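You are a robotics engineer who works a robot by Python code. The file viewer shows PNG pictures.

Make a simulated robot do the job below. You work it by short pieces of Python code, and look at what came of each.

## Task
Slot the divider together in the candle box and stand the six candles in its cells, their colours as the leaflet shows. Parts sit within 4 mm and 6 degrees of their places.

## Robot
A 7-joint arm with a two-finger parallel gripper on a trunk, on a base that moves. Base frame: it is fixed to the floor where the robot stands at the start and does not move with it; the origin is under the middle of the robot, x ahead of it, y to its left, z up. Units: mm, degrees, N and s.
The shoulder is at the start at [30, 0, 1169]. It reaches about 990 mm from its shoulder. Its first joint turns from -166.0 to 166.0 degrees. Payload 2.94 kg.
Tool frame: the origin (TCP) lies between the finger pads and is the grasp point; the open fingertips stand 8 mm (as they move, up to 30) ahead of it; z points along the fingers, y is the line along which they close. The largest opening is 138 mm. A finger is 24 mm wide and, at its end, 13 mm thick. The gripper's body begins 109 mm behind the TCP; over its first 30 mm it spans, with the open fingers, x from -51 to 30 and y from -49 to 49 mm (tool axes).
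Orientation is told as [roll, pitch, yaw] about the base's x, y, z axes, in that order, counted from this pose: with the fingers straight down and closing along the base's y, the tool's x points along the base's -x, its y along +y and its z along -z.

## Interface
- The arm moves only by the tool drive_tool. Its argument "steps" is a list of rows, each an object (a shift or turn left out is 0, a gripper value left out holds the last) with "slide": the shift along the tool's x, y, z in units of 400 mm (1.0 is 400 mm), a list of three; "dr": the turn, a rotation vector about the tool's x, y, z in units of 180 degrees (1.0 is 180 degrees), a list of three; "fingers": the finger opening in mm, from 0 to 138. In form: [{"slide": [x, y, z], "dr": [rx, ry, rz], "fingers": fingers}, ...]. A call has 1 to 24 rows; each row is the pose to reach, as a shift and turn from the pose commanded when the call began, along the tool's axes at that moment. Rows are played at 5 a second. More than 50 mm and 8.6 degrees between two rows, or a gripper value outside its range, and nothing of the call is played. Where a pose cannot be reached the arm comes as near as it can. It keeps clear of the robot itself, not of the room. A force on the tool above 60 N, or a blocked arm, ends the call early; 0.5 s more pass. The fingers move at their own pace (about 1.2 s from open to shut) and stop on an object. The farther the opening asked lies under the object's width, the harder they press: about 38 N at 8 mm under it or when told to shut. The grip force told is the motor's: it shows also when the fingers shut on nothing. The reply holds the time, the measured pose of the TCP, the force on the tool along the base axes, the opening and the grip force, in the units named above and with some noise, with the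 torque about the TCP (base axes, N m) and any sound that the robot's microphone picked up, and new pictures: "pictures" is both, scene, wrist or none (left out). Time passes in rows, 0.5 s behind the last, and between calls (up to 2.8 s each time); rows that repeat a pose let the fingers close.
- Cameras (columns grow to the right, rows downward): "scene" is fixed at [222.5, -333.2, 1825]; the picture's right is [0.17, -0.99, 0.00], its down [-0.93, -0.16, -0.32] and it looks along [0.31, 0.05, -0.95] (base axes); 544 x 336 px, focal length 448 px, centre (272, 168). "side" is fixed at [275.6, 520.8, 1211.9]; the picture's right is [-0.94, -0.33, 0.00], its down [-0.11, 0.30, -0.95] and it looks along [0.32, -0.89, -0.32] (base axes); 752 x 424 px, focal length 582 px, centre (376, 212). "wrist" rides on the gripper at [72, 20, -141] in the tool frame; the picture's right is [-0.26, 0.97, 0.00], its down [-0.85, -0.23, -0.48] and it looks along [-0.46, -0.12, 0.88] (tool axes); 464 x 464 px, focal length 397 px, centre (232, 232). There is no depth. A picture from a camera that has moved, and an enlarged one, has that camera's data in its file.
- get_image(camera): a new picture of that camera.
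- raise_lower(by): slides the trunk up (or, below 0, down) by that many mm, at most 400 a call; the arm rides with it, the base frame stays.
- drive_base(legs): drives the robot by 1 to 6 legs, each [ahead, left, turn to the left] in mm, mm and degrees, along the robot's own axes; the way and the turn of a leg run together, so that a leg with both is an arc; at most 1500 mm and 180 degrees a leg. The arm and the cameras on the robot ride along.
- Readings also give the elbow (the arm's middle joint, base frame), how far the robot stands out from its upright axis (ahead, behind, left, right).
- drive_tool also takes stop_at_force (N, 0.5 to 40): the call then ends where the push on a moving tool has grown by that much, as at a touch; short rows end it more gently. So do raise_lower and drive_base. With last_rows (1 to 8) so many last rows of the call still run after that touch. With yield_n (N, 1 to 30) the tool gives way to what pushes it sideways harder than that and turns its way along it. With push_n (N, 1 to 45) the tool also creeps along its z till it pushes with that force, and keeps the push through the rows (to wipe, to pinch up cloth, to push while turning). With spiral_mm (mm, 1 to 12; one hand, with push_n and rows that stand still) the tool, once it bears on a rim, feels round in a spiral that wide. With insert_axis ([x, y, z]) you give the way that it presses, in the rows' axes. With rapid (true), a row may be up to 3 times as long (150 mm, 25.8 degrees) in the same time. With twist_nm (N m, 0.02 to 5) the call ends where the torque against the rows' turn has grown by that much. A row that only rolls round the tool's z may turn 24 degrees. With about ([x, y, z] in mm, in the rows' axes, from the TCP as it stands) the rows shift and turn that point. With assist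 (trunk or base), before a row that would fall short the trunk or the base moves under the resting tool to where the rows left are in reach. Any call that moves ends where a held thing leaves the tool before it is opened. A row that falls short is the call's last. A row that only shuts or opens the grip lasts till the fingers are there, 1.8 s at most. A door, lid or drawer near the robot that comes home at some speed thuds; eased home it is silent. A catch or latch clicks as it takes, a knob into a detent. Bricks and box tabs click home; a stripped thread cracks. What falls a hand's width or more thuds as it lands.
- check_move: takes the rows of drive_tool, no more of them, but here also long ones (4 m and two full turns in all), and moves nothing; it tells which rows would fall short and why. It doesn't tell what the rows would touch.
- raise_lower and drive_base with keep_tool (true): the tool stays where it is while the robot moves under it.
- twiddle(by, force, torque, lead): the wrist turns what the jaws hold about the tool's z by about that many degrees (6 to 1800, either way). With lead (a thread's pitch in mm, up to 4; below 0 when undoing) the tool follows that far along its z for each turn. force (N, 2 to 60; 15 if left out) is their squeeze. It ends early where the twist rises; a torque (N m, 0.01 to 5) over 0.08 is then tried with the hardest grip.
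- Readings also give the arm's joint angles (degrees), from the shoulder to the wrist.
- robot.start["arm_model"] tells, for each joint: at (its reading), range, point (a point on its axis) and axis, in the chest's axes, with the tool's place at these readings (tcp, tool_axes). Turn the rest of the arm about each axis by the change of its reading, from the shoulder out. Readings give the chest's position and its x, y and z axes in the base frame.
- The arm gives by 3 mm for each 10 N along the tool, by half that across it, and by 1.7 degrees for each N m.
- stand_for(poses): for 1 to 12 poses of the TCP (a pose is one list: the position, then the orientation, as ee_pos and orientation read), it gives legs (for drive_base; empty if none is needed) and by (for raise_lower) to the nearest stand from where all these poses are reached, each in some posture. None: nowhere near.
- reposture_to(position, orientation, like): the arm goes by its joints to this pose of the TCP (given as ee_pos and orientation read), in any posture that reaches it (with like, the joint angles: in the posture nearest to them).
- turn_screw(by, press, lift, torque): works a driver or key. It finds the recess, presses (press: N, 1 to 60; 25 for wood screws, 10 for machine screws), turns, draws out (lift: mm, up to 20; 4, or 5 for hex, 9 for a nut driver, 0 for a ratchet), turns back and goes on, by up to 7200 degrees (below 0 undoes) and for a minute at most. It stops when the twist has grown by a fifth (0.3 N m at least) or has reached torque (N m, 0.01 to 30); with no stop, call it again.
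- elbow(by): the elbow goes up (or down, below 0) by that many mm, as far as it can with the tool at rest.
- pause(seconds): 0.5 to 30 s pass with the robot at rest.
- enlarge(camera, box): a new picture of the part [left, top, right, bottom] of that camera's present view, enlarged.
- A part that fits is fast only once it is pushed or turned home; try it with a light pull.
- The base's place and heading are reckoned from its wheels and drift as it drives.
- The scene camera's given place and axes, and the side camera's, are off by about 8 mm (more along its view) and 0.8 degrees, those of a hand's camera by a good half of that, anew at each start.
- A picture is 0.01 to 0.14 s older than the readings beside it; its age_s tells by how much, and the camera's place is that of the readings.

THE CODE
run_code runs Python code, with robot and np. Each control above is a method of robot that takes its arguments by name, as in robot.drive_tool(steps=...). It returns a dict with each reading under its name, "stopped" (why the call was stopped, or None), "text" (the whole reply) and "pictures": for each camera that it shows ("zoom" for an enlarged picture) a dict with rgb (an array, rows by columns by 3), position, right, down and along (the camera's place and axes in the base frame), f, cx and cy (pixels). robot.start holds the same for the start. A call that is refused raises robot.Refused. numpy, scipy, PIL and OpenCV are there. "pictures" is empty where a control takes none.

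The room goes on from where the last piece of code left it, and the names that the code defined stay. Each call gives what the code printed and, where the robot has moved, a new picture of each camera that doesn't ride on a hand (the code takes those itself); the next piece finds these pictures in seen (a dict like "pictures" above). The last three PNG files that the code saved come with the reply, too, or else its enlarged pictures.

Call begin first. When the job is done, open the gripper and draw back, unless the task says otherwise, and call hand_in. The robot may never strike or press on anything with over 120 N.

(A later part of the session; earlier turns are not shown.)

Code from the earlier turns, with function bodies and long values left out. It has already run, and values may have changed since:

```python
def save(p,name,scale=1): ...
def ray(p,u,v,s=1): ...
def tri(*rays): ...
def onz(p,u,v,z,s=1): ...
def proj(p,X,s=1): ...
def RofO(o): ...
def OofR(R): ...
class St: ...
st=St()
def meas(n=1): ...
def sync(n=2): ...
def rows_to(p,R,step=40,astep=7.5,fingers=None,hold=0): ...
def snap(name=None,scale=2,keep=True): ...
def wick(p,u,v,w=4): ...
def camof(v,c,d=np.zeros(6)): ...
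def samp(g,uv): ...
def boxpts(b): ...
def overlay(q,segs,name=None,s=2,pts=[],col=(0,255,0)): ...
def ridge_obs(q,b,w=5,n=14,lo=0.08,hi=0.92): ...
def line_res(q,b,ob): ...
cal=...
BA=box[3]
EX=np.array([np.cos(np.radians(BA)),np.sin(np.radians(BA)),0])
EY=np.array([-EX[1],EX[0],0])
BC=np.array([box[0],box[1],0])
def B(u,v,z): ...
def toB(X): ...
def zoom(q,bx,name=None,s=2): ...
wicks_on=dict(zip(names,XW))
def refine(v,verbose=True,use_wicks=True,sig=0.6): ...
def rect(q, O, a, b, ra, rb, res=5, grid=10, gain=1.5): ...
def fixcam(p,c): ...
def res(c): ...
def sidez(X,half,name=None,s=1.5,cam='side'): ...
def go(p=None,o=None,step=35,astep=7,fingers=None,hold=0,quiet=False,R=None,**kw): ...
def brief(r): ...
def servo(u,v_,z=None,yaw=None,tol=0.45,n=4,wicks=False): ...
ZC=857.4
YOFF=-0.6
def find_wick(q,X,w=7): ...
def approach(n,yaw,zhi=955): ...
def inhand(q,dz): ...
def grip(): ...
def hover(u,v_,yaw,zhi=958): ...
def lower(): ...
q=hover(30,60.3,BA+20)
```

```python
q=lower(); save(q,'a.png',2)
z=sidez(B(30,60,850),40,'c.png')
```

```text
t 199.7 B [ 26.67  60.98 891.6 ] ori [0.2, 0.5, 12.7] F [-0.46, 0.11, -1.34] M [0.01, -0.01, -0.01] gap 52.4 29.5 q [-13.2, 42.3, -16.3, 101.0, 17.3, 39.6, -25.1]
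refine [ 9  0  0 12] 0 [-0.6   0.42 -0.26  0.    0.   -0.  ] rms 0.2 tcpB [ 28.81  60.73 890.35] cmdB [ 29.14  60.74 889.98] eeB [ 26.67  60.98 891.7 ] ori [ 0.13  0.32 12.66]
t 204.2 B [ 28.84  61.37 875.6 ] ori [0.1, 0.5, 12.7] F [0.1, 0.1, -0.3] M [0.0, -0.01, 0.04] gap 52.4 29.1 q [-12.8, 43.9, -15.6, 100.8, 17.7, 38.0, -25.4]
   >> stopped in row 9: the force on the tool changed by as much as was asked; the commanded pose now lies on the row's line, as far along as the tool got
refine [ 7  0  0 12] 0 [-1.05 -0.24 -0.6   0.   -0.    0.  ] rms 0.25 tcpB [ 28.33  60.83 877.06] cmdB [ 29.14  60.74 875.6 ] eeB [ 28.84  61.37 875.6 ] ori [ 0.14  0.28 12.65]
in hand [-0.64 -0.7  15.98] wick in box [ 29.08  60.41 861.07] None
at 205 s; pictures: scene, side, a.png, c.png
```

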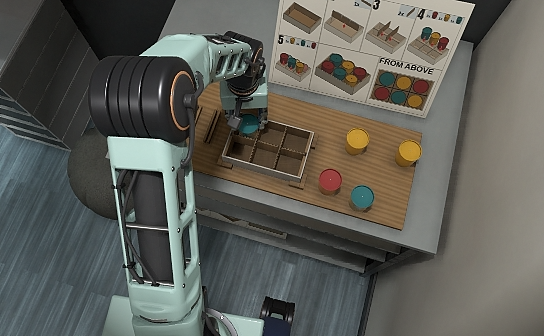

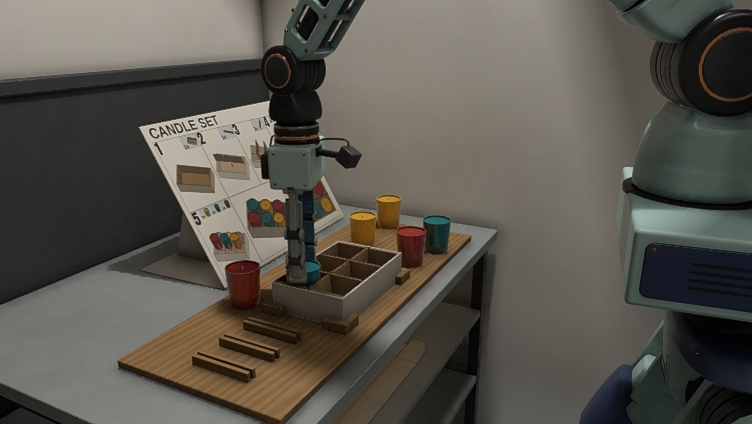

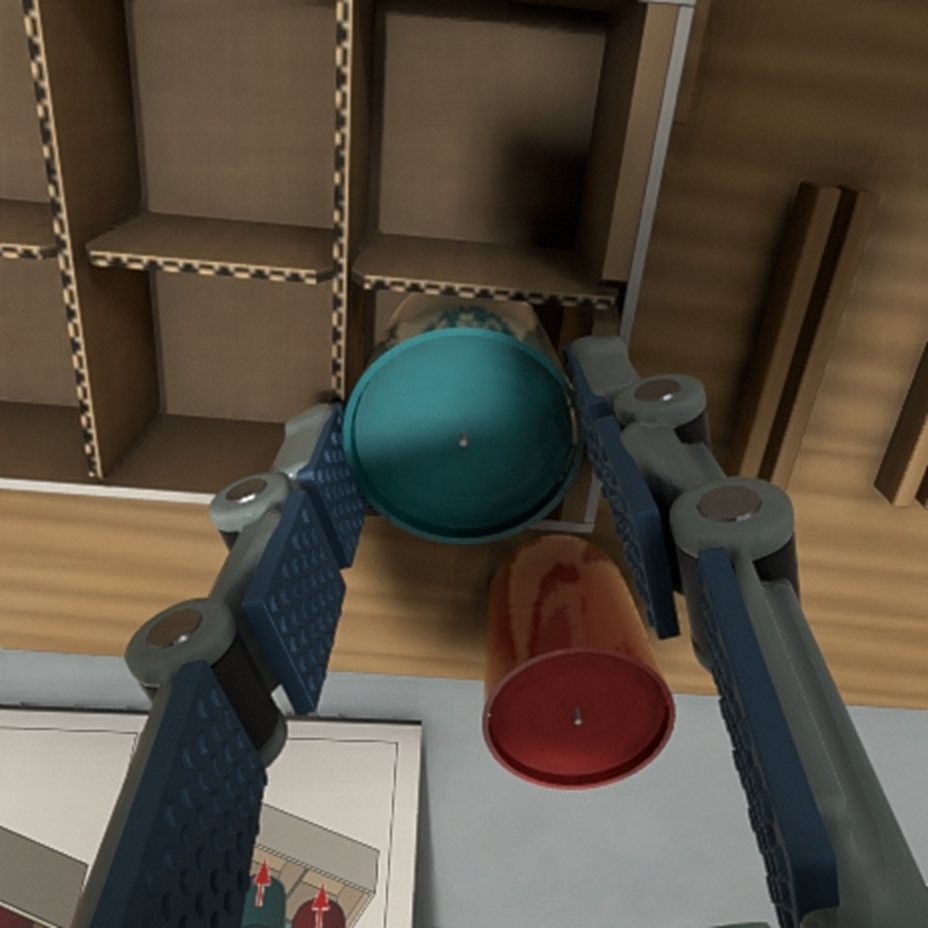

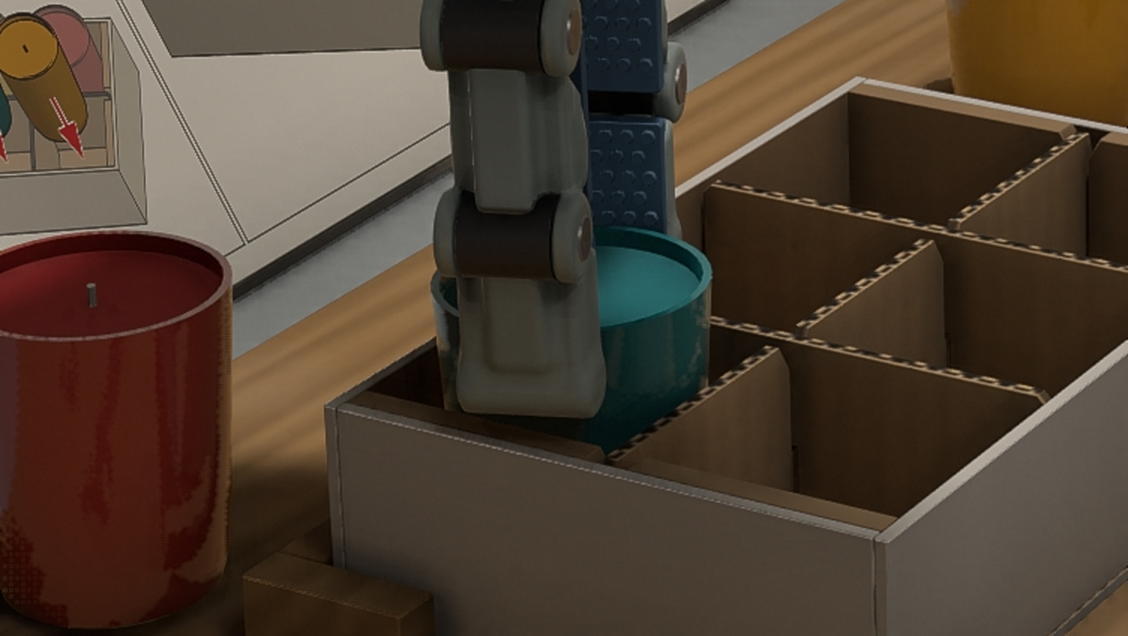

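```python
def release(n,g=61):
    go(fingers=g,hold=4,quiet=True)
    r=go(st.p+[0,0,30],step=5,stop_at_force=4,quiet=True)
    if r['stopped']: return
    go(st.p+[0,0,25],step=15,hold=1,quiet=True)
    v=snap(keep=False); q=refine(v,sig=1.2,use_wicks=False)
    X=st.T[0]*EX+st.T[1]*EY+BC+[0,0,860.3]
    P,m=find_wick(q,X); print(n,'stands at',toB(P),m); wicks_on.pop(n,None)
    return q
q=release('T1'); save(q,'b.png',1.5)
q=approach('Y1',BA+90); save(q,'a.png',1.5)
z=sidez(st.p-[0,0,20],45,'c.png',1)
```

```text
refine [13  0  0 14] 0 [-0.06 -0.93 -0.12  0.   -0.   -0.01] rms 0.42 tcpB [ 30.18  60.69 930.69] cmdB [ 29.14  60.74 930.6 ] eeB [ 29.11  60.8  930.3 ] ori [ 0.21  0.22 12.71]
T1 stands at [ 29.24  60.96 860.3 ] 332.0
905 wick [  68.89 -199.19  857.4 ] 162.0 err [0.2  0.75 0.  ] tcp z 905.3 904.4
873.2 wick [  69.93 -199.6   857.4 ] 186.0 err [ 0.43 -0.1   0.  ] tcp z 874.3 872.9
at 217 s; pictures: scene, side, b.png, a.png, c.png
```

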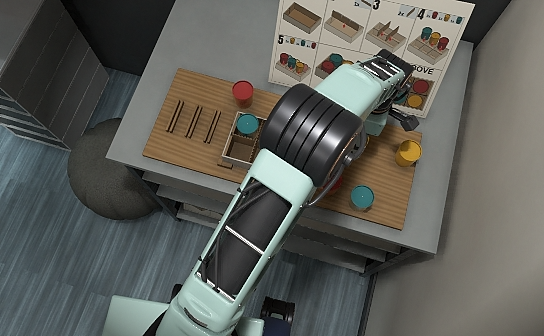

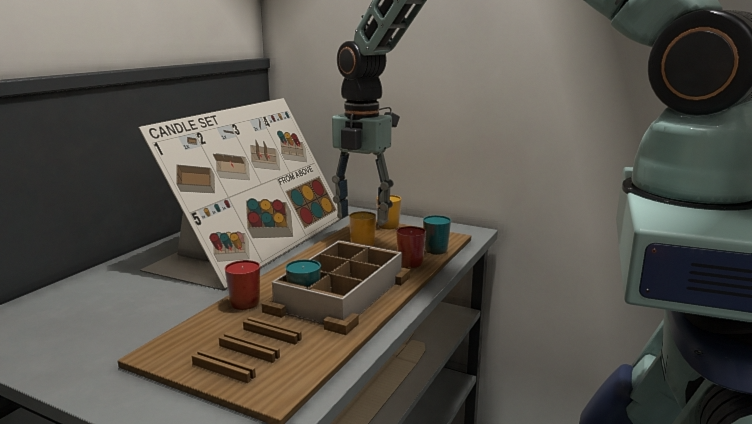

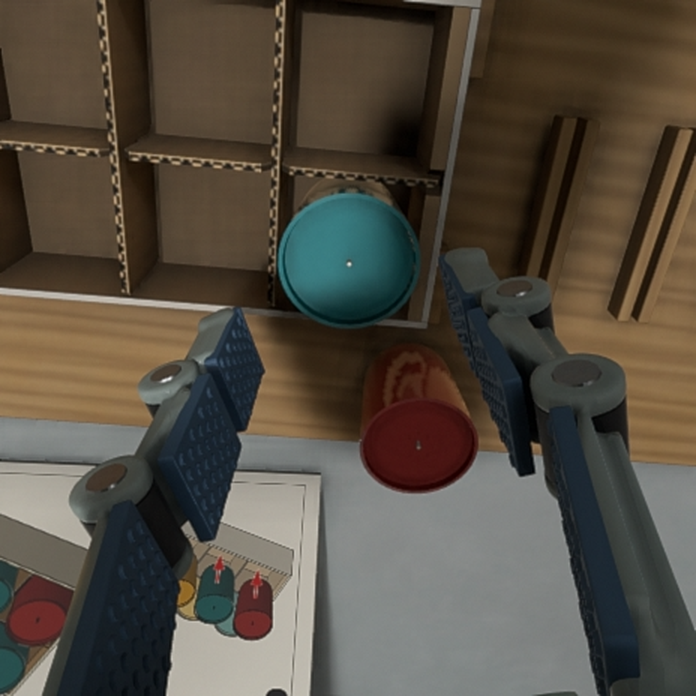

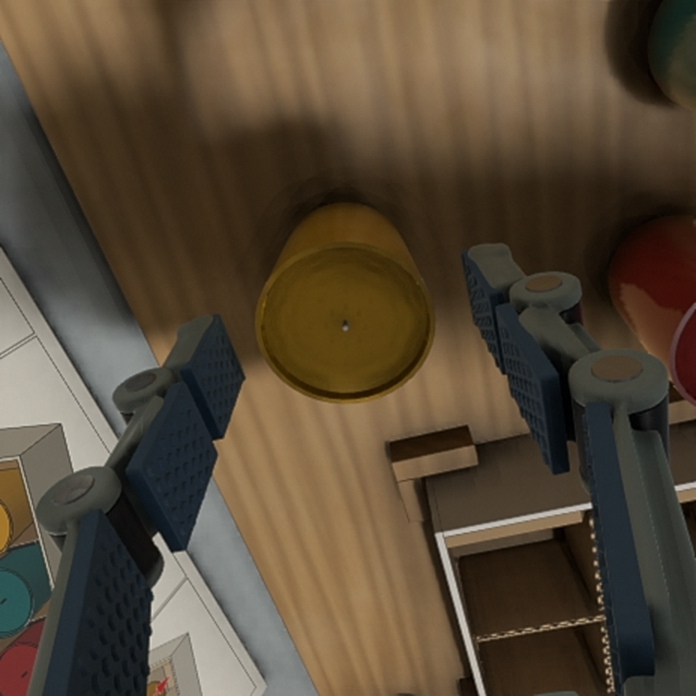

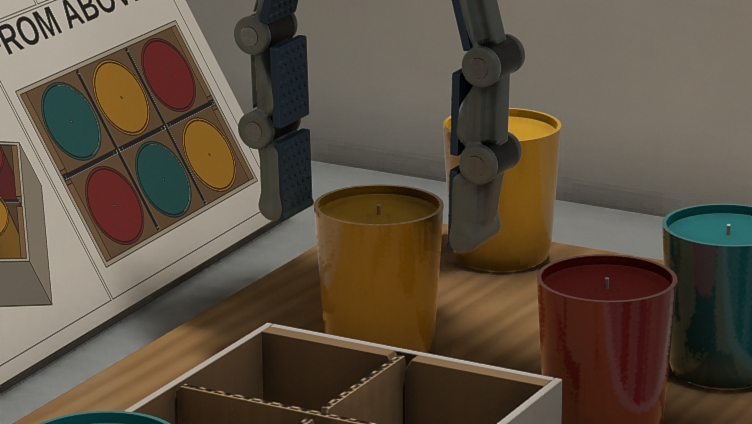

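```python
q=grip()
if abs(st.last['finger_gap']-52.4)<2 and np.abs(st.ih[:2]).max()<2.5:
    q=hover(30,0.4,BA+90); save(q,'a.png',1.5)
    z=sidez(B(30,0,860),45,'c.png',1)
```

```text
t 220.0 B [  68.08 -199.24  873.  ] ori [0.1, -0.2, 82.4] F [-0.16, 0.09, 0.02] M [0.02, 0.01, -0.04] gap 51.9 29.5 q [25.3, 50.5, -2.1, 85.1, 2.5, 44.7, -110.7]
in hand (array([ 0.62, -0.45, 16.3 ]), np.float64(204.0))
t 222.1 B [  67.67 -199.19  888.7 ] ori [0.1, -0.2, 82.4] F [-0.07, 0.41, -1.38] M [0.05, 0.01, -0.02] gap 51.9 29.9 q [25.4, 48.9, -2.1, 85.2, 2.3, 46.1, -110.7]
lifted [ 0.63 -0.46 16.3 ] 203.0
refine [11  0 20  4] 0 [ 0.28 -0.83 -0.57 -0.01 -0.    0.  ] rms 0.23 tcpB [ 29.82   0.39 929.65] cmdB [ 29.54   1.03 929.7 ] eeB [ 28.53   1.5  930.2 ] ori [ 0.1  -0.23 82.4 ]
in hand (array([ 0.63, -0.46, 16.3 ]), np.float64(151.0)) target [29.54  1.03  0.  ]
at 229 s; pictures: scene, side, a.png, c.png
```

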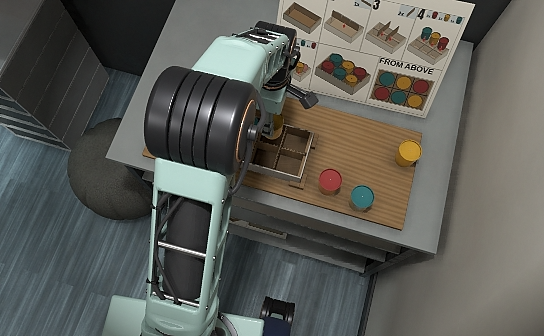

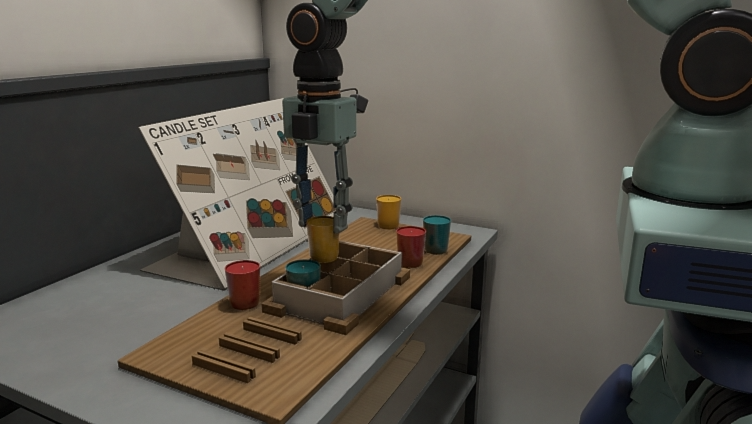

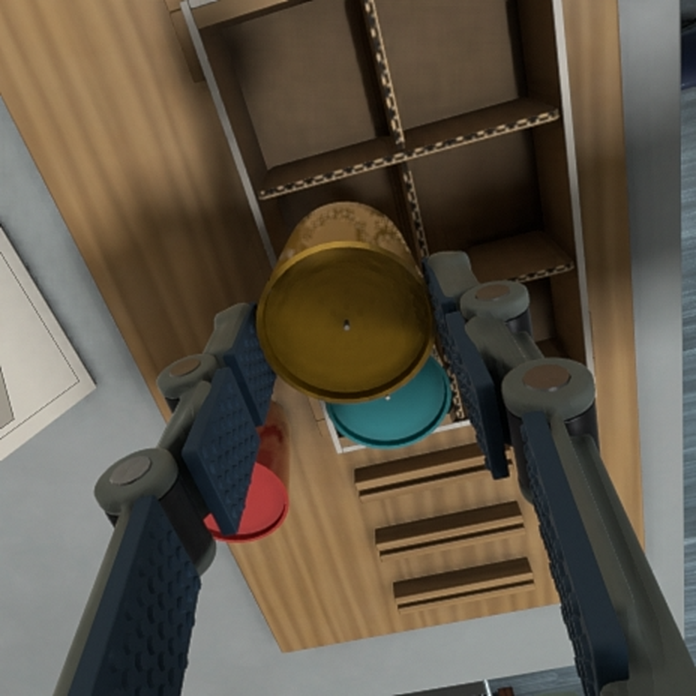

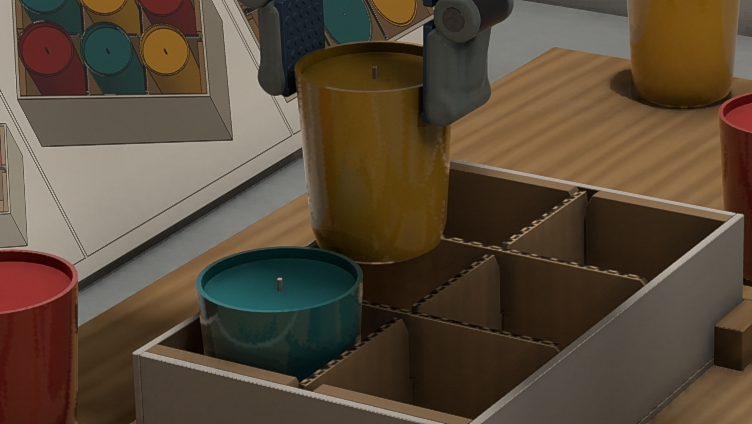

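```python
def down_ok(q):
    ih,m=inhand(q,st.dz); w=toB(q['tp']+q['tR']@ih)
    return bool(st.last['stopped']) and w[2]<862.2
q=lower(); z=sidez(B(30,0,850),40,'c.png',1)
if down_ok(q):
    q=release('Y1'); save(q,'b.png',1.5)
    q=approach('R2',BA+90); save(q,'a.png',1.5)
```

```text
t 231.8 B [ 29.55   2.24 891.6 ] ori [0.1, -0.2, 82.4] F [-0.4, -0.41, -1.58] M [0.02, 0.01, 0.02] gap 51.9 29.5 q [5.3, 40.5, -0.7, 102.3, 1.1, 37.3, -89.1]
refine [ 9  0 16  5] 0 [ 1.56 -0.61 -0.31 -0.02 -0.    0.08] rms 0.58 tcpB [ 29.66   1.12 890.27] cmdB [ 29.54   1.03 890.3 ] eeB [ 29.45   2.23 891.7 ] ori [ 0.25 -0.22 82.44]
t 235.8 B [ 27.95   0.62 875.9 ] ori [0.1, -0.2, 82.4] F [0.0, 1.4, 0.8] M [-0.02, 0.0, -0.01] gap 51.9 29.3 q [5.5, 42.1, -0.6, 102.2, 1.0, 35.8, -89.0]
   >> stopped in row 8: the force on the tool changed by as much as was asked; the commanded pose now lies on the row's line, as far along as the tool got
refine [10  0 17  7] 0 [ 1.35 -1.92  0.39 -0.04  0.    0.05] rms 0.78 tcpB [ 29.33   0.45 876.5 ] cmdB [ 29.54   1.03 875.9 ] eeB [ 27.95   0.62 875.9 ] ori [ 0.04 -0.17 82.43]
in hand [ 0.62 -0.46 16.3 ] wick in box [ 29.77  -0.12 860.2 ] None
refine [11  0 18  6] 0 [ 0.51 -0.23 -0.68  0.   -0.    0.04] rms 0.33 tcpB [ 29.53   0.59 931.59] cmdB [ 29.54   1.03 930.9 ] eeB [ 28.09   1.85 931.4 ] ori [ 0.2  -0.14 82.38]
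Y1 stands at [ 30.12  -0.18 860.3 ] 167.0
905 wick [ -48.18 -162.69  857.4 ] 182.0 err [-0.81  1.46  0.  ] tcp z 906.2 907.9
905 wick [ -49.76 -163.38  857.4 ] 263.0 err [-0.84 -0.53  0.  ] tcp z 906.0 905.4
873.2 wick [ -48.85 -162.88  857.4 ] 262.0 err [0.04 0.3  0.  ] tcp z 874.8 874.4
at 250 s; pictures: scene, side, c.png, b.png, a.png
```

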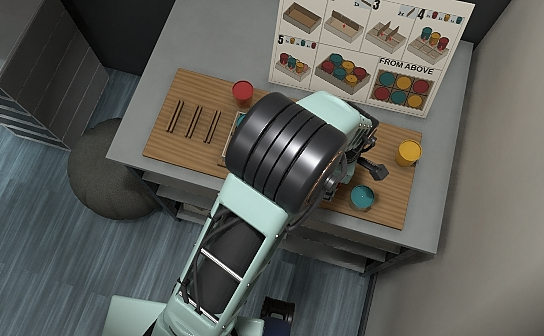

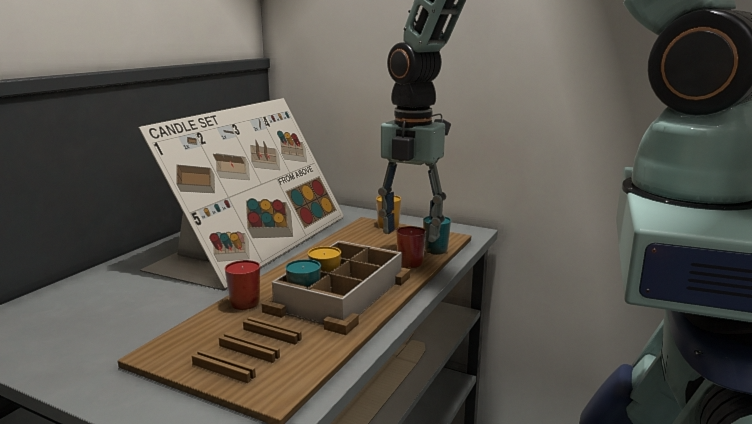

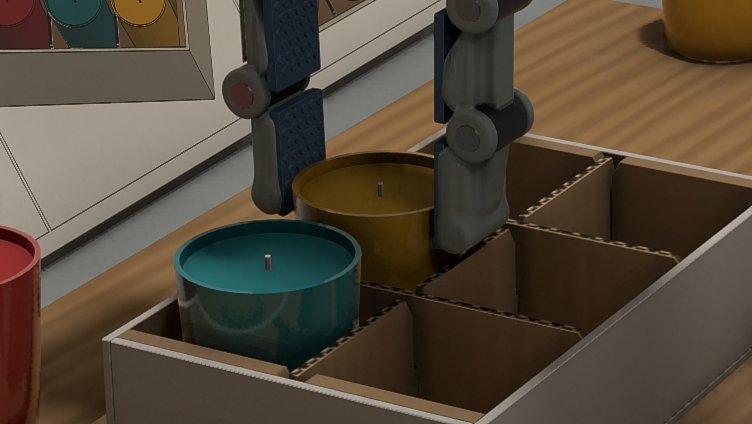

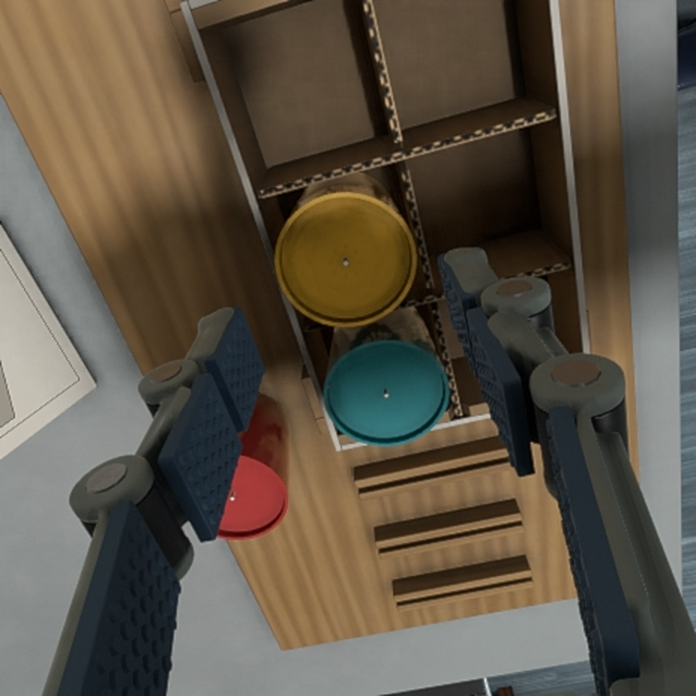

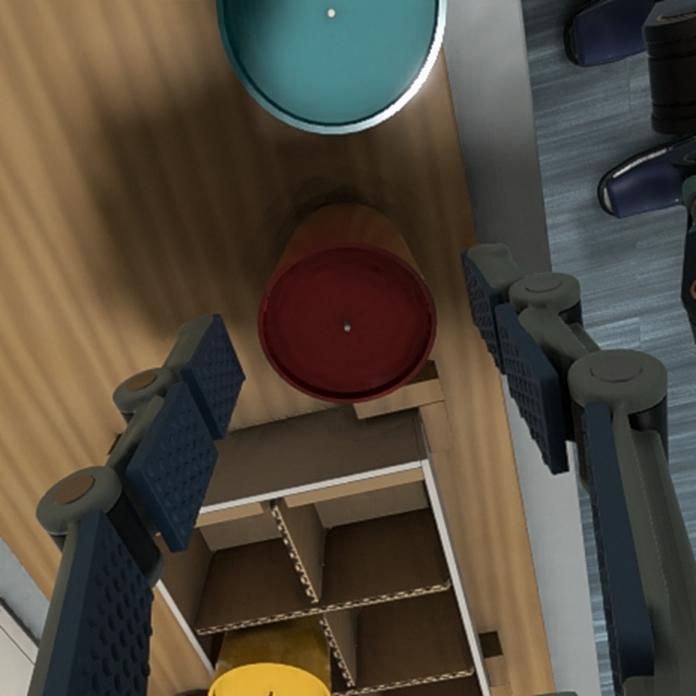

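```python
go(st.p-[0,0,1.0],hold=1,quiet=True)
q=grip()
if abs(st.last['finger_gap']-52.4)<2 and np.abs(st.ih[:2]).max()<2.5:
    q=hover(30,-59.7,BA+90); save(q,'a.png',1.5)
    z=sidez(B(30,-60,860),45,'c.png',1)
```

```text
t 252.8 B [ -51.11 -162.55  873.9 ] ori [0.2, -0.1, 82.3] F [0.24, -0.03, 0.01] M [0.04, 0.03, -0.01] gap 52.4 29.5 q [25.7, 37.3, -2.0, 113.8, 2.7, 29.1, -111.9]
in hand (array([-0.2 , -0.61, 15.83]), np.float64(206.0))
t 255.0 B [ -50.82 -160.89  888.9 ] ori [0.1, -0.1, 82.3] F [-0.27, 0.06, -1.0] M [-0.01, 0.03, 0.0] gap 52.4 30.1 q [25.6, 35.2, -2.0, 113.9, 2.4, 31.0, -111.6]
lifted [-0.49 -0.69 15.83] 228.0
refine [ 7 24 20  8] 0 [ 1.53 -0.69 -0.72 -0.   -0.01 -0.09] rms 0.67 tcpB [ 30.97 -60.86 929.23] cmdB [ 29.31 -60.19 929.23] eeB [ 30.   -60.25 928.7 ] ori [ 0.11 -0.17 82.42]
refine [ 7 24 14  8] 0 [ 1.36 -1.1   0.56  0.03 -0.01  0.1 ] rms 0.38 tcpB [ 28.77 -59.99 930.06] cmdB [ 27.82 -59.58 929.23] eeB [ 27.18 -58.   928.9 ] ori [ 0.05 -0.16 82.39]
in hand (array([-0.2 , -0.6 , 15.83]), np.float64(222.0)) target [ 29.31 -60.19   0.  ]
at 263 s; pictures: scene, side, a.png, c.png
```

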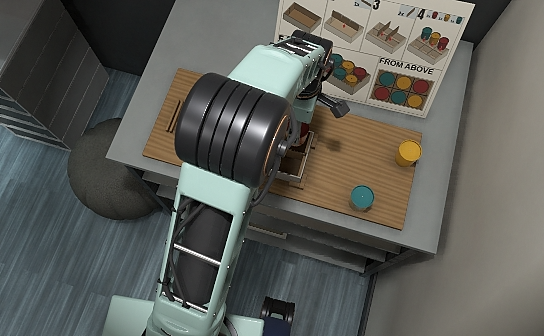

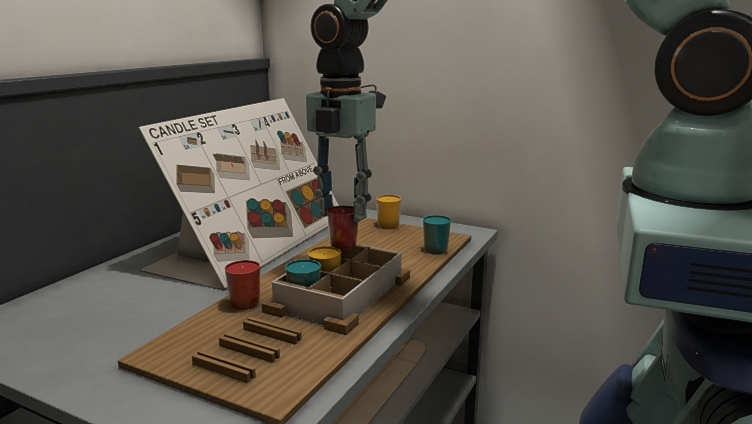

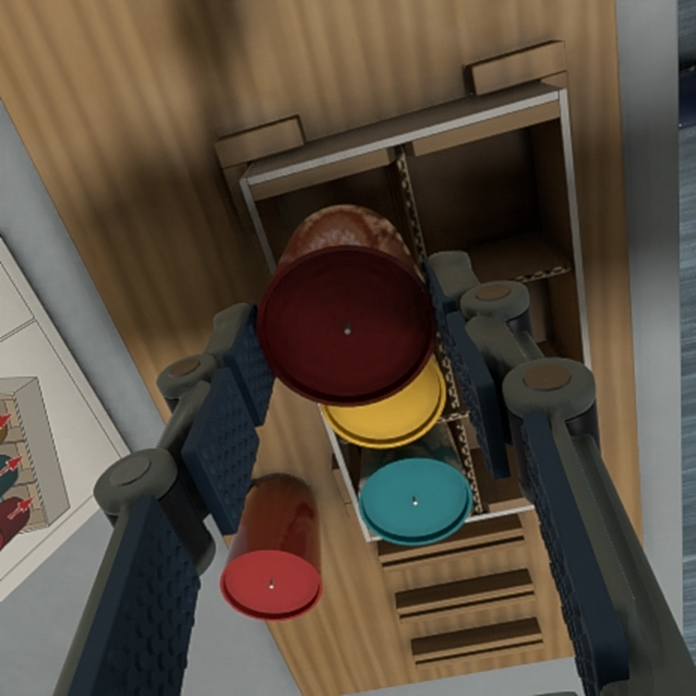

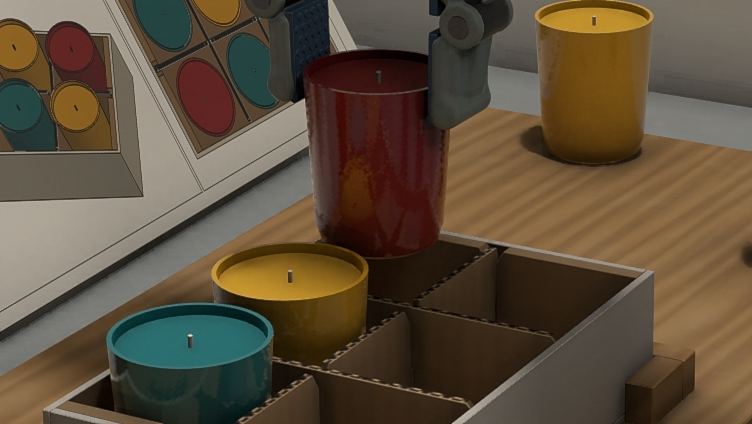

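```python
q=lower(); z=sidez(B(30,-60,850),40,'c.png',1)
if down_ok(q):
    q=release('R2'); save(q,'b.png',1.5)
    go(B(20,20,960),[0,0,BA+30],step=25,quiet=True)
    print(robot.check_move(steps=rows_to([743.9,-187.4,955],RofO([0,0,BA]))+rows_to([743.9,-187.4,873],RofO([0,0,BA]),step=1000,astep=1000))['text'])
    q=approach('R1',BA); save(q,'a.png',1.5)
```

```text
t 265.3 B [ 28.83 -59.8  889.9 ] ori [0.1, -0.1, 82.3] F [0.33, 0.37, -1.5] M [0.03, 0.01, 0.05] gap 52.4 29.4 q [13.2, 40.6, 0.3, 102.1, -0.1, 37.3, -95.3]
refine [ 8 24 18  6] 0 [ 1.7  -0.21 -0.24  0.   -0.01  0.05] rms 0.36 tcpB [ 28.81 -61.15 889.69] cmdB [ 27.82 -59.58 889.83] eeB [ 28.73 -59.81 890.  ] ori [ 0.07 -0.23 82.37]
refine [ 7 24 18  7] 0 [ 1.08 -1.02 -0.54 -0.01 -0.01 -0.  ] rms 0.34 tcpB [ 28.72 -60.15 890.16] cmdB [ 28.27 -58.71 889.83] eeB [ 26.28 -58.12 890.3 ] ori [ 0.15 -0.22 82.43]
t 271.0 B [ 27.94 -58.4  876.6 ] ori [0.2, -0.2, 82.3] F [0.1, 0.6, -0.3] M [0.0, -0.01, -0.05] gap 52.4 29.4 q [11.8, 42.3, -1.2, 102.1, 1.7, 35.7, -96.4]
   >> stopped in row 10: the force on the tool changed by as much as was asked; the commanded pose now lies on the row's line, as far along as the tool got
refine [ 7 23 19  7] 0 [ 0.44 -0.14 -0.94  0.02 -0.01  0.06] rms 0.45 tcpB [ 28.51 -59.28 875.76] cmdB [ 28.27 -58.71 876.6 ] eeB [ 27.94 -58.4  876.6 ] ori [ 0.2  -0.19 82.43]
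in hand [-0.2  -0.6  15.83] wick in box [ 29.06 -59.03 859.93] None
refine [ 7 24 13 11] 0 [ 0.64 -1.89 -1.04  0.   -0.01  0.02] rms 0.31 tcpB [ 28.9  -59.82 930.15] cmdB [ 28.27 -58.71 931.6 ] eeB [ 27.45 -57.76 931.4 ] ori [ 0.14 -0.3  82.36]
R2 stands at [ 29.36 -59.26 860.3 ] 202.0
every row is in reach
905 wick [112.39 100.24 857.4 ] 406.0 err [-0.14  0.05  0.  ] tcp z 902.5 904.0
873.2 wick [111.47 100.14 857.4 ] 345.0 err [0.28 0.39 0.  ] tcp z 870.2 870.5
at 285 s; pictures: scene, side, c.png, b.png, a.png
```

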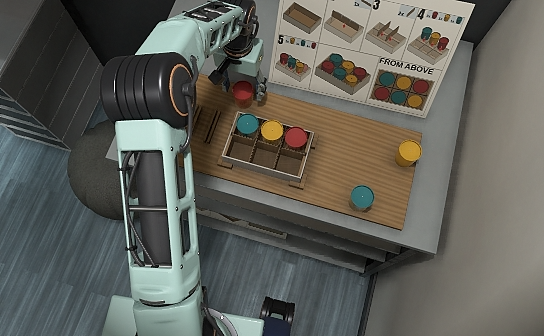

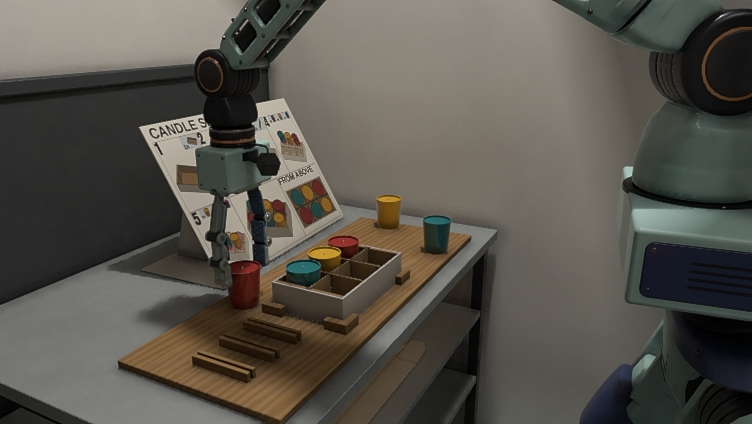

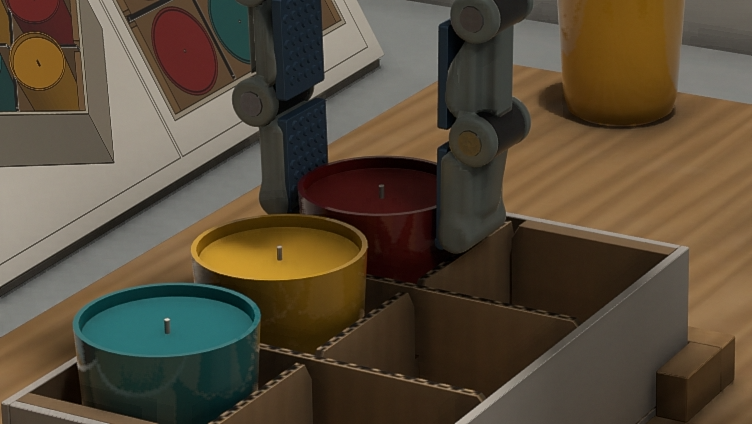

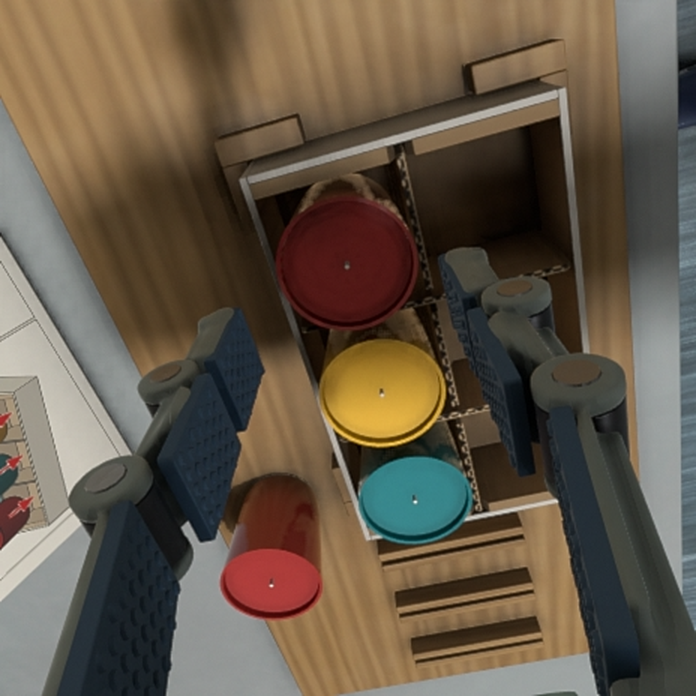

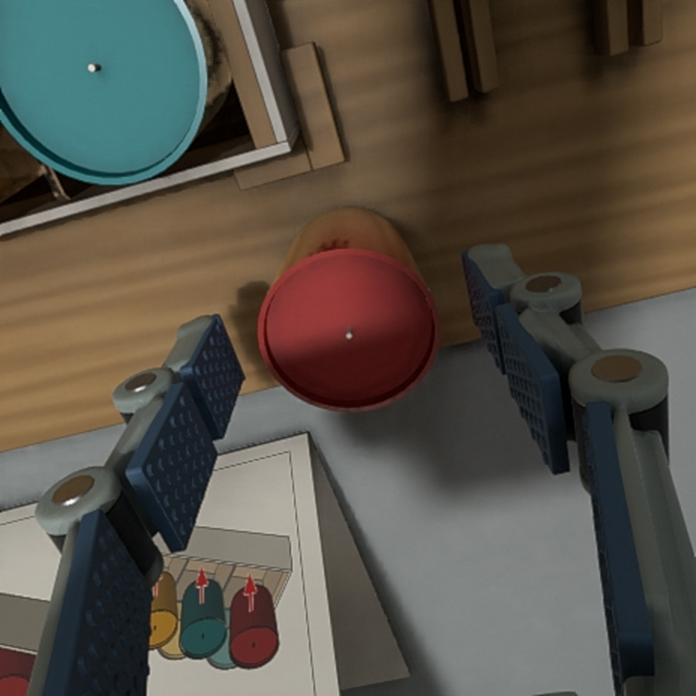

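```python
def fixz(zt=873.5):
    for i in range(3):
        v=snap(keep=False); q=camof(v,cal); zz=(q['tp'][2]+v['ee'][2])/2; print('z',zz)
        if abs(zz-zt)<0.7 or i==2: break
        go(st.p+[0,0,0.8*(zt-zz)],hold=2,quiet=True)
    print('offset',inhand(q,zz-ZC))
fixz()
q=grip()
if abs(st.last['finger_gap']-52.4)<2 and np.abs(st.ih[:2]).max()<2.5 and st.dz>15:
    q=hover(-29.8,60.3,BA); save(q,'a.png',1.5)
    z=sidez(B(-30,60,860),45,'c.png',1)
```

```text
z 870.3748927942414
z 872.1645902647788
z 874.7855641753918
offset (array([-0.93, -0.36, 17.39]), np.float64(408.0))
t 290.7 B [111.67  99.94 875.2 ] ori [-0.1, 0.1, -7.7] F [0.11, 0.19, -0.03] M [-0.03, 0.0, 0.0] gap 52.6 29.7 q [-15.2, 55.1, -18.8, 78.6, 20.3, 49.7, -1.5]
in hand (array([-0.89, -0.74, 17.48]), np.float64(289.0))
t 292.8 B [111.97 101.49 889.1 ] ori [-0.1, 0.1, -7.7] F [0.15, 0.25, -1.17] M [0.03, -0.02, 0.03] gap 52.6 29.6 q [-15.3, 53.7, -19.1, 78.6, 19.8, 51.2, -1.3]
lifted [-0.9  -0.76 17.48] 308.0
refine [ 3 10 20  4] 0 [ 0.23  0.64 -0.9   0.    0.    0.02] rms 0.23 tcpB [-29.99  61.04 929.67] cmdB [-30.7   61.06 930.88] eeB [-31.06  61.16 929.4 ] ori [ 0.02  0.06 -7.79]
refine [ 3 11 20  6] 0 [ 0.33 -0.46 -0.21 -0.01  0.01  0.  ] rms 0.17 tcpB [-30.84  60.65 929.98] cmdB [-31.33  61.08 930.88] eeB [-32.42  60.77 929.8 ] ori [ 0.08  0.04 -7.75]
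in hand (array([-0.88, -0.77, 17.48]), np.float64(202.0)) target [-30.7   61.06   0.  ]
at 301 s; pictures: scene, side, a.png, c.png
```

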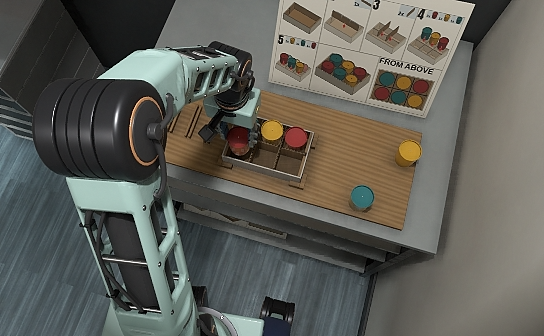

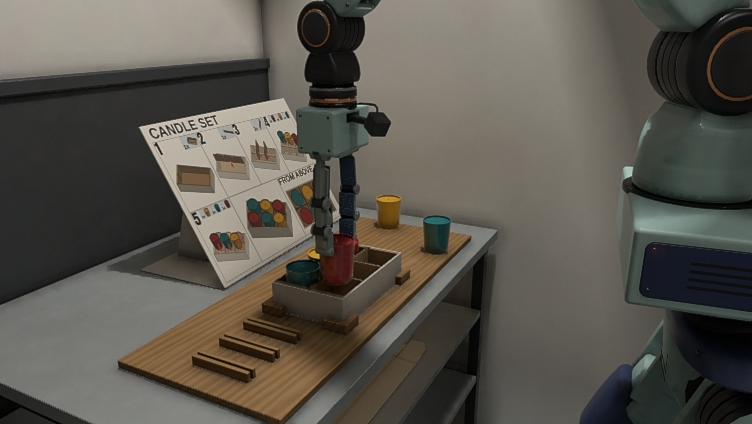

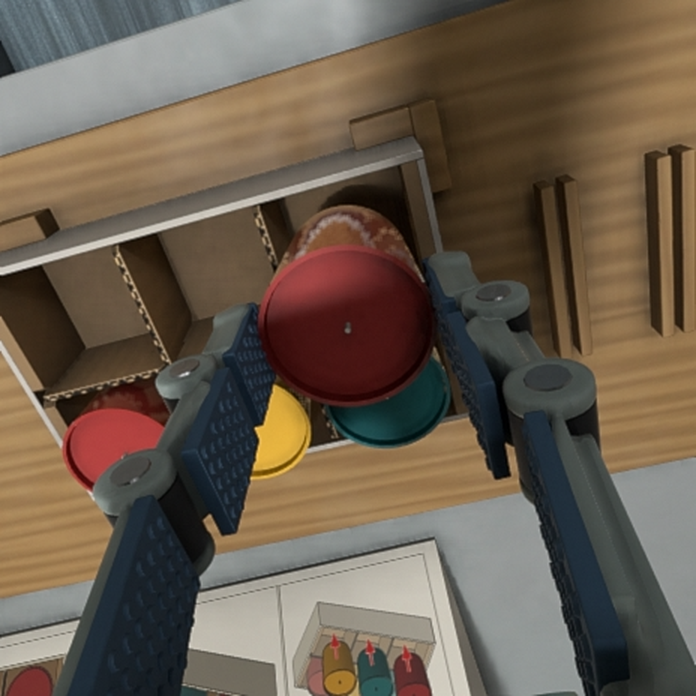

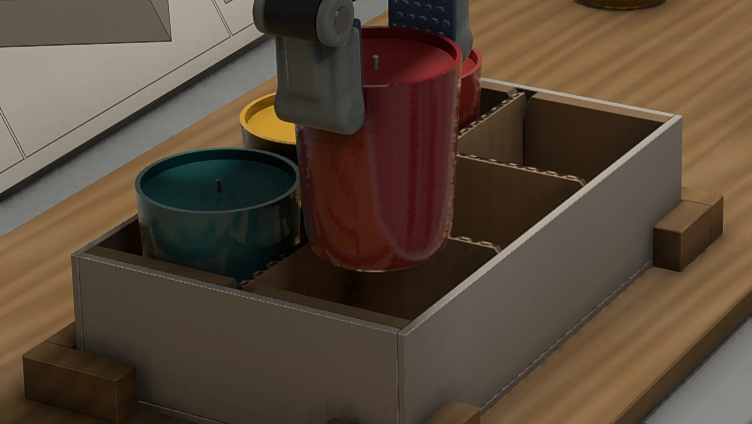

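```python
q=lower(); z=sidez(B(-30,60,850),40,'c.png',1)
if down_ok(q):
    q=release('R1'); save(q,'b.png',1.5)
    q=approach('T2',BA+45); fixz(); save(q,'a.png',1.5)
```

```text
t 303.4 B [-32.31  60.69 890.2 ] ori [-0.1, 0.1, -7.7] F [-0.17, -0.21, -1.65] M [-0.03, -0.01, 0.01] gap 52.6 29.5 q [-17.4, 36.4, -18.5, 114.0, 20.4, 32.9, -7.3]
refine [ 3  1 17  1] 0 [ 1.07  1.02 -0.05  0.   -0.   -0.  ] rms 0.27 tcpB [-30.69  60.93 890.71] cmdB [-31.33  61.08 891.48] eeB [-32.18  60.5  890.3 ] ori [ 0.01  0.08 -7.77]
t 307.2 B [-31.69  60.57 876.9 ] ori [-0.1, 0.1, -7.7] F [0.6, 0.1, 0.6] M [-0.02, 0.03, 0.02] gap 52.6 29.5 q [-16.7, 38.1, -17.6, 113.9, 21.1, 31.2, -7.8]
   >> stopped in row 7: the force on the tool changed by as much as was asked; the commanded pose now lies on the row's line, as far along as the tool got
refine [ 2  0 16  1] 0 [ 0.61 -0.33 -0.07  0.    0.   -0.  ] rms 0.17 tcpB [-30.96  62.56 877.3 ] cmdB [-31.33  61.08 876.9 ] eeB [-31.69  60.57 876.9 ] ori [ 0.09  0.05 -7.76]
in hand [-0.89 -0.73 17.48] wick in box [-30.09  61.85 859.82] None
refine [ 4 11 20  2] 0 [-0.01 -0.83  1.03 -0.02  0.01 -0.  ] rms 0.44 tcpB [-30.17  61.87 932.21] cmdB [-31.33  61.08 931.9 ] eeB [-31.74  60.97 931.8 ] ori [-0.04  0.09 -7.73]
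R1 stands at [-30.32  61.37 860.3 ] 182.0
905 wick [ -68.12 -242.81  857.4 ] 138.0 err [-0.34 -0.64  0.  ] tcp z 906.9 906.7
873.2 wick [ -67.74 -242.79  857.4 ] 74.0 err [-0.83  0.66  0.  ] tcp z 873.1 872.0
873.2 wick [ -67.65 -242.16  857.4 ] 188.0 err [ 0.02 -0.84  0.  ] tcp z 874.6 873.9
873.2 wick [ -67.06 -242.06  857.4 ] 179.0 err [ 0.02 -0.37  0.  ] tcp z 873.9 874.6
z 874.2542575393098
z 873.8045744213753
offset (array([-0.22, -1.03, 16.4 ]), np.float64(149.0))
at 325 s; pictures: scene, side, c.png, b.png, a.png
```

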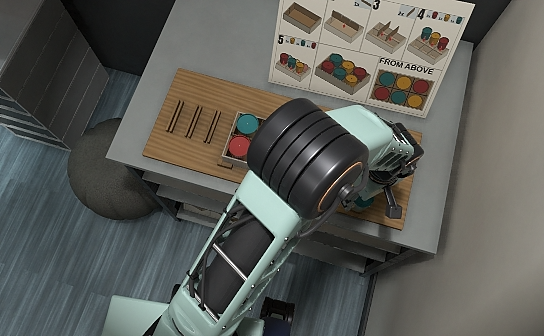

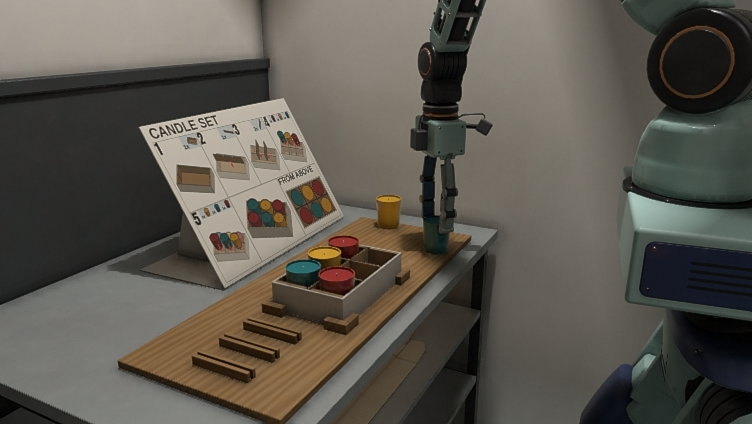

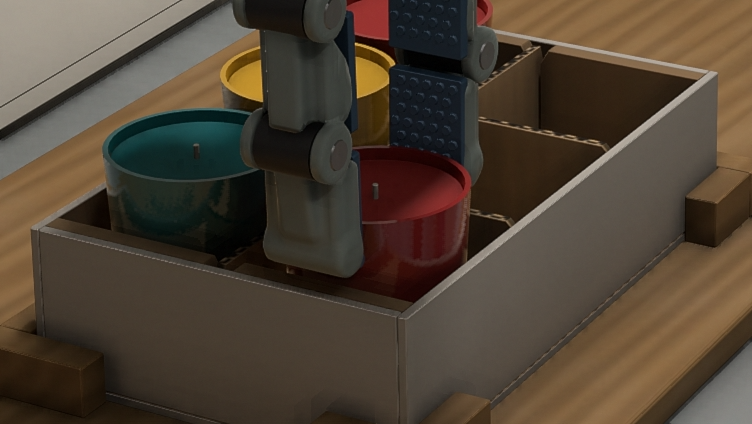

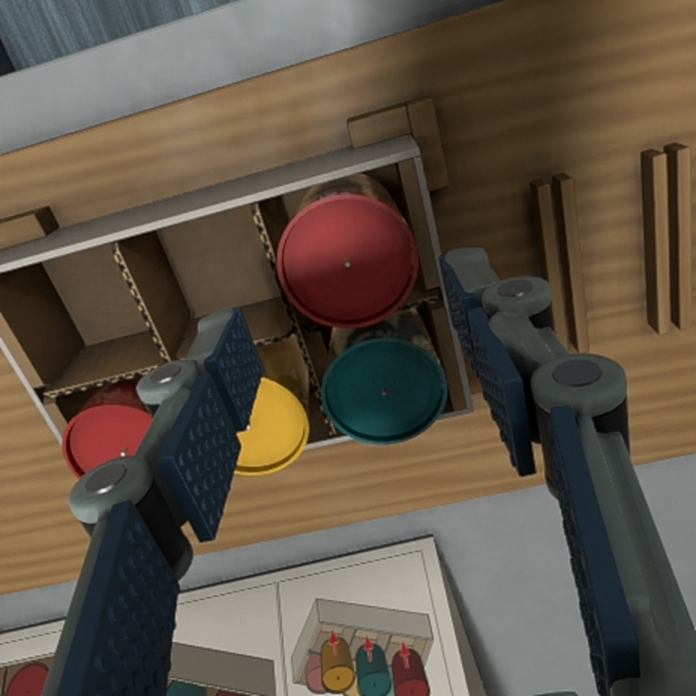

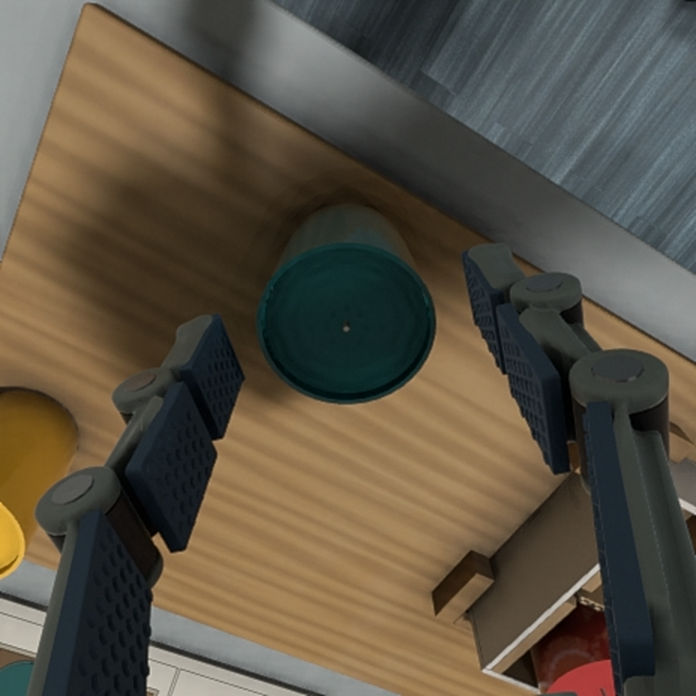

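```python
q=grip()
if abs(st.last['finger_gap']-52.4)<2 and np.abs(st.ih[:2]).max()<2.5 and st.dz>15:
    q=hover(-29.8,0.3,BA+45); save(q,'a.png',1.5)
    z=sidez(B(-30,0,860),45,'c.png',1)
```

```text
t 327.4 B [ -67.07 -241.95  873.4 ] ori [0.2, 0.1, 37.5] F [0.1, -0.09, 0.14] M [0.02, 0.01, -0.02] gap 52.1 29.0 q [28.5, 39.5, -10.8, 110.2, 13.1, 31.5, -85.6]
in hand (array([-0.35, -0.67, 16.51]), np.float64(124.0))
t 329.5 B [ -69.25 -240.72  888.6 ] ori [0.1, 0.1, 37.5] F [0.23, 0.31, -1.23] M [-0.01, 0.02, 0.01] gap 52.1 29.9 q [28.1, 37.5, -11.3, 110.5, 12.5, 33.2, -85.1]
lifted [-0.34 -0.68 16.51] 126.0
refine [ 0 24  6  7] 0 [ 0.01 -0.74  0.61 -0.   -0.01 -0.02] rms 0.32 tcpB [-29.84  -0.03 929.7 ] cmdB [-30.52   0.54 929.91] eeB [-29.7    0.91 929.6 ] ori [ 0.07  0.02 37.65]
in hand (array([-0.35, -0.68, 16.51]), np.float64(127.0)) target [-30.52   0.54   0.  ]
at 337 s; pictures: scene, side, a.png, c.png
```

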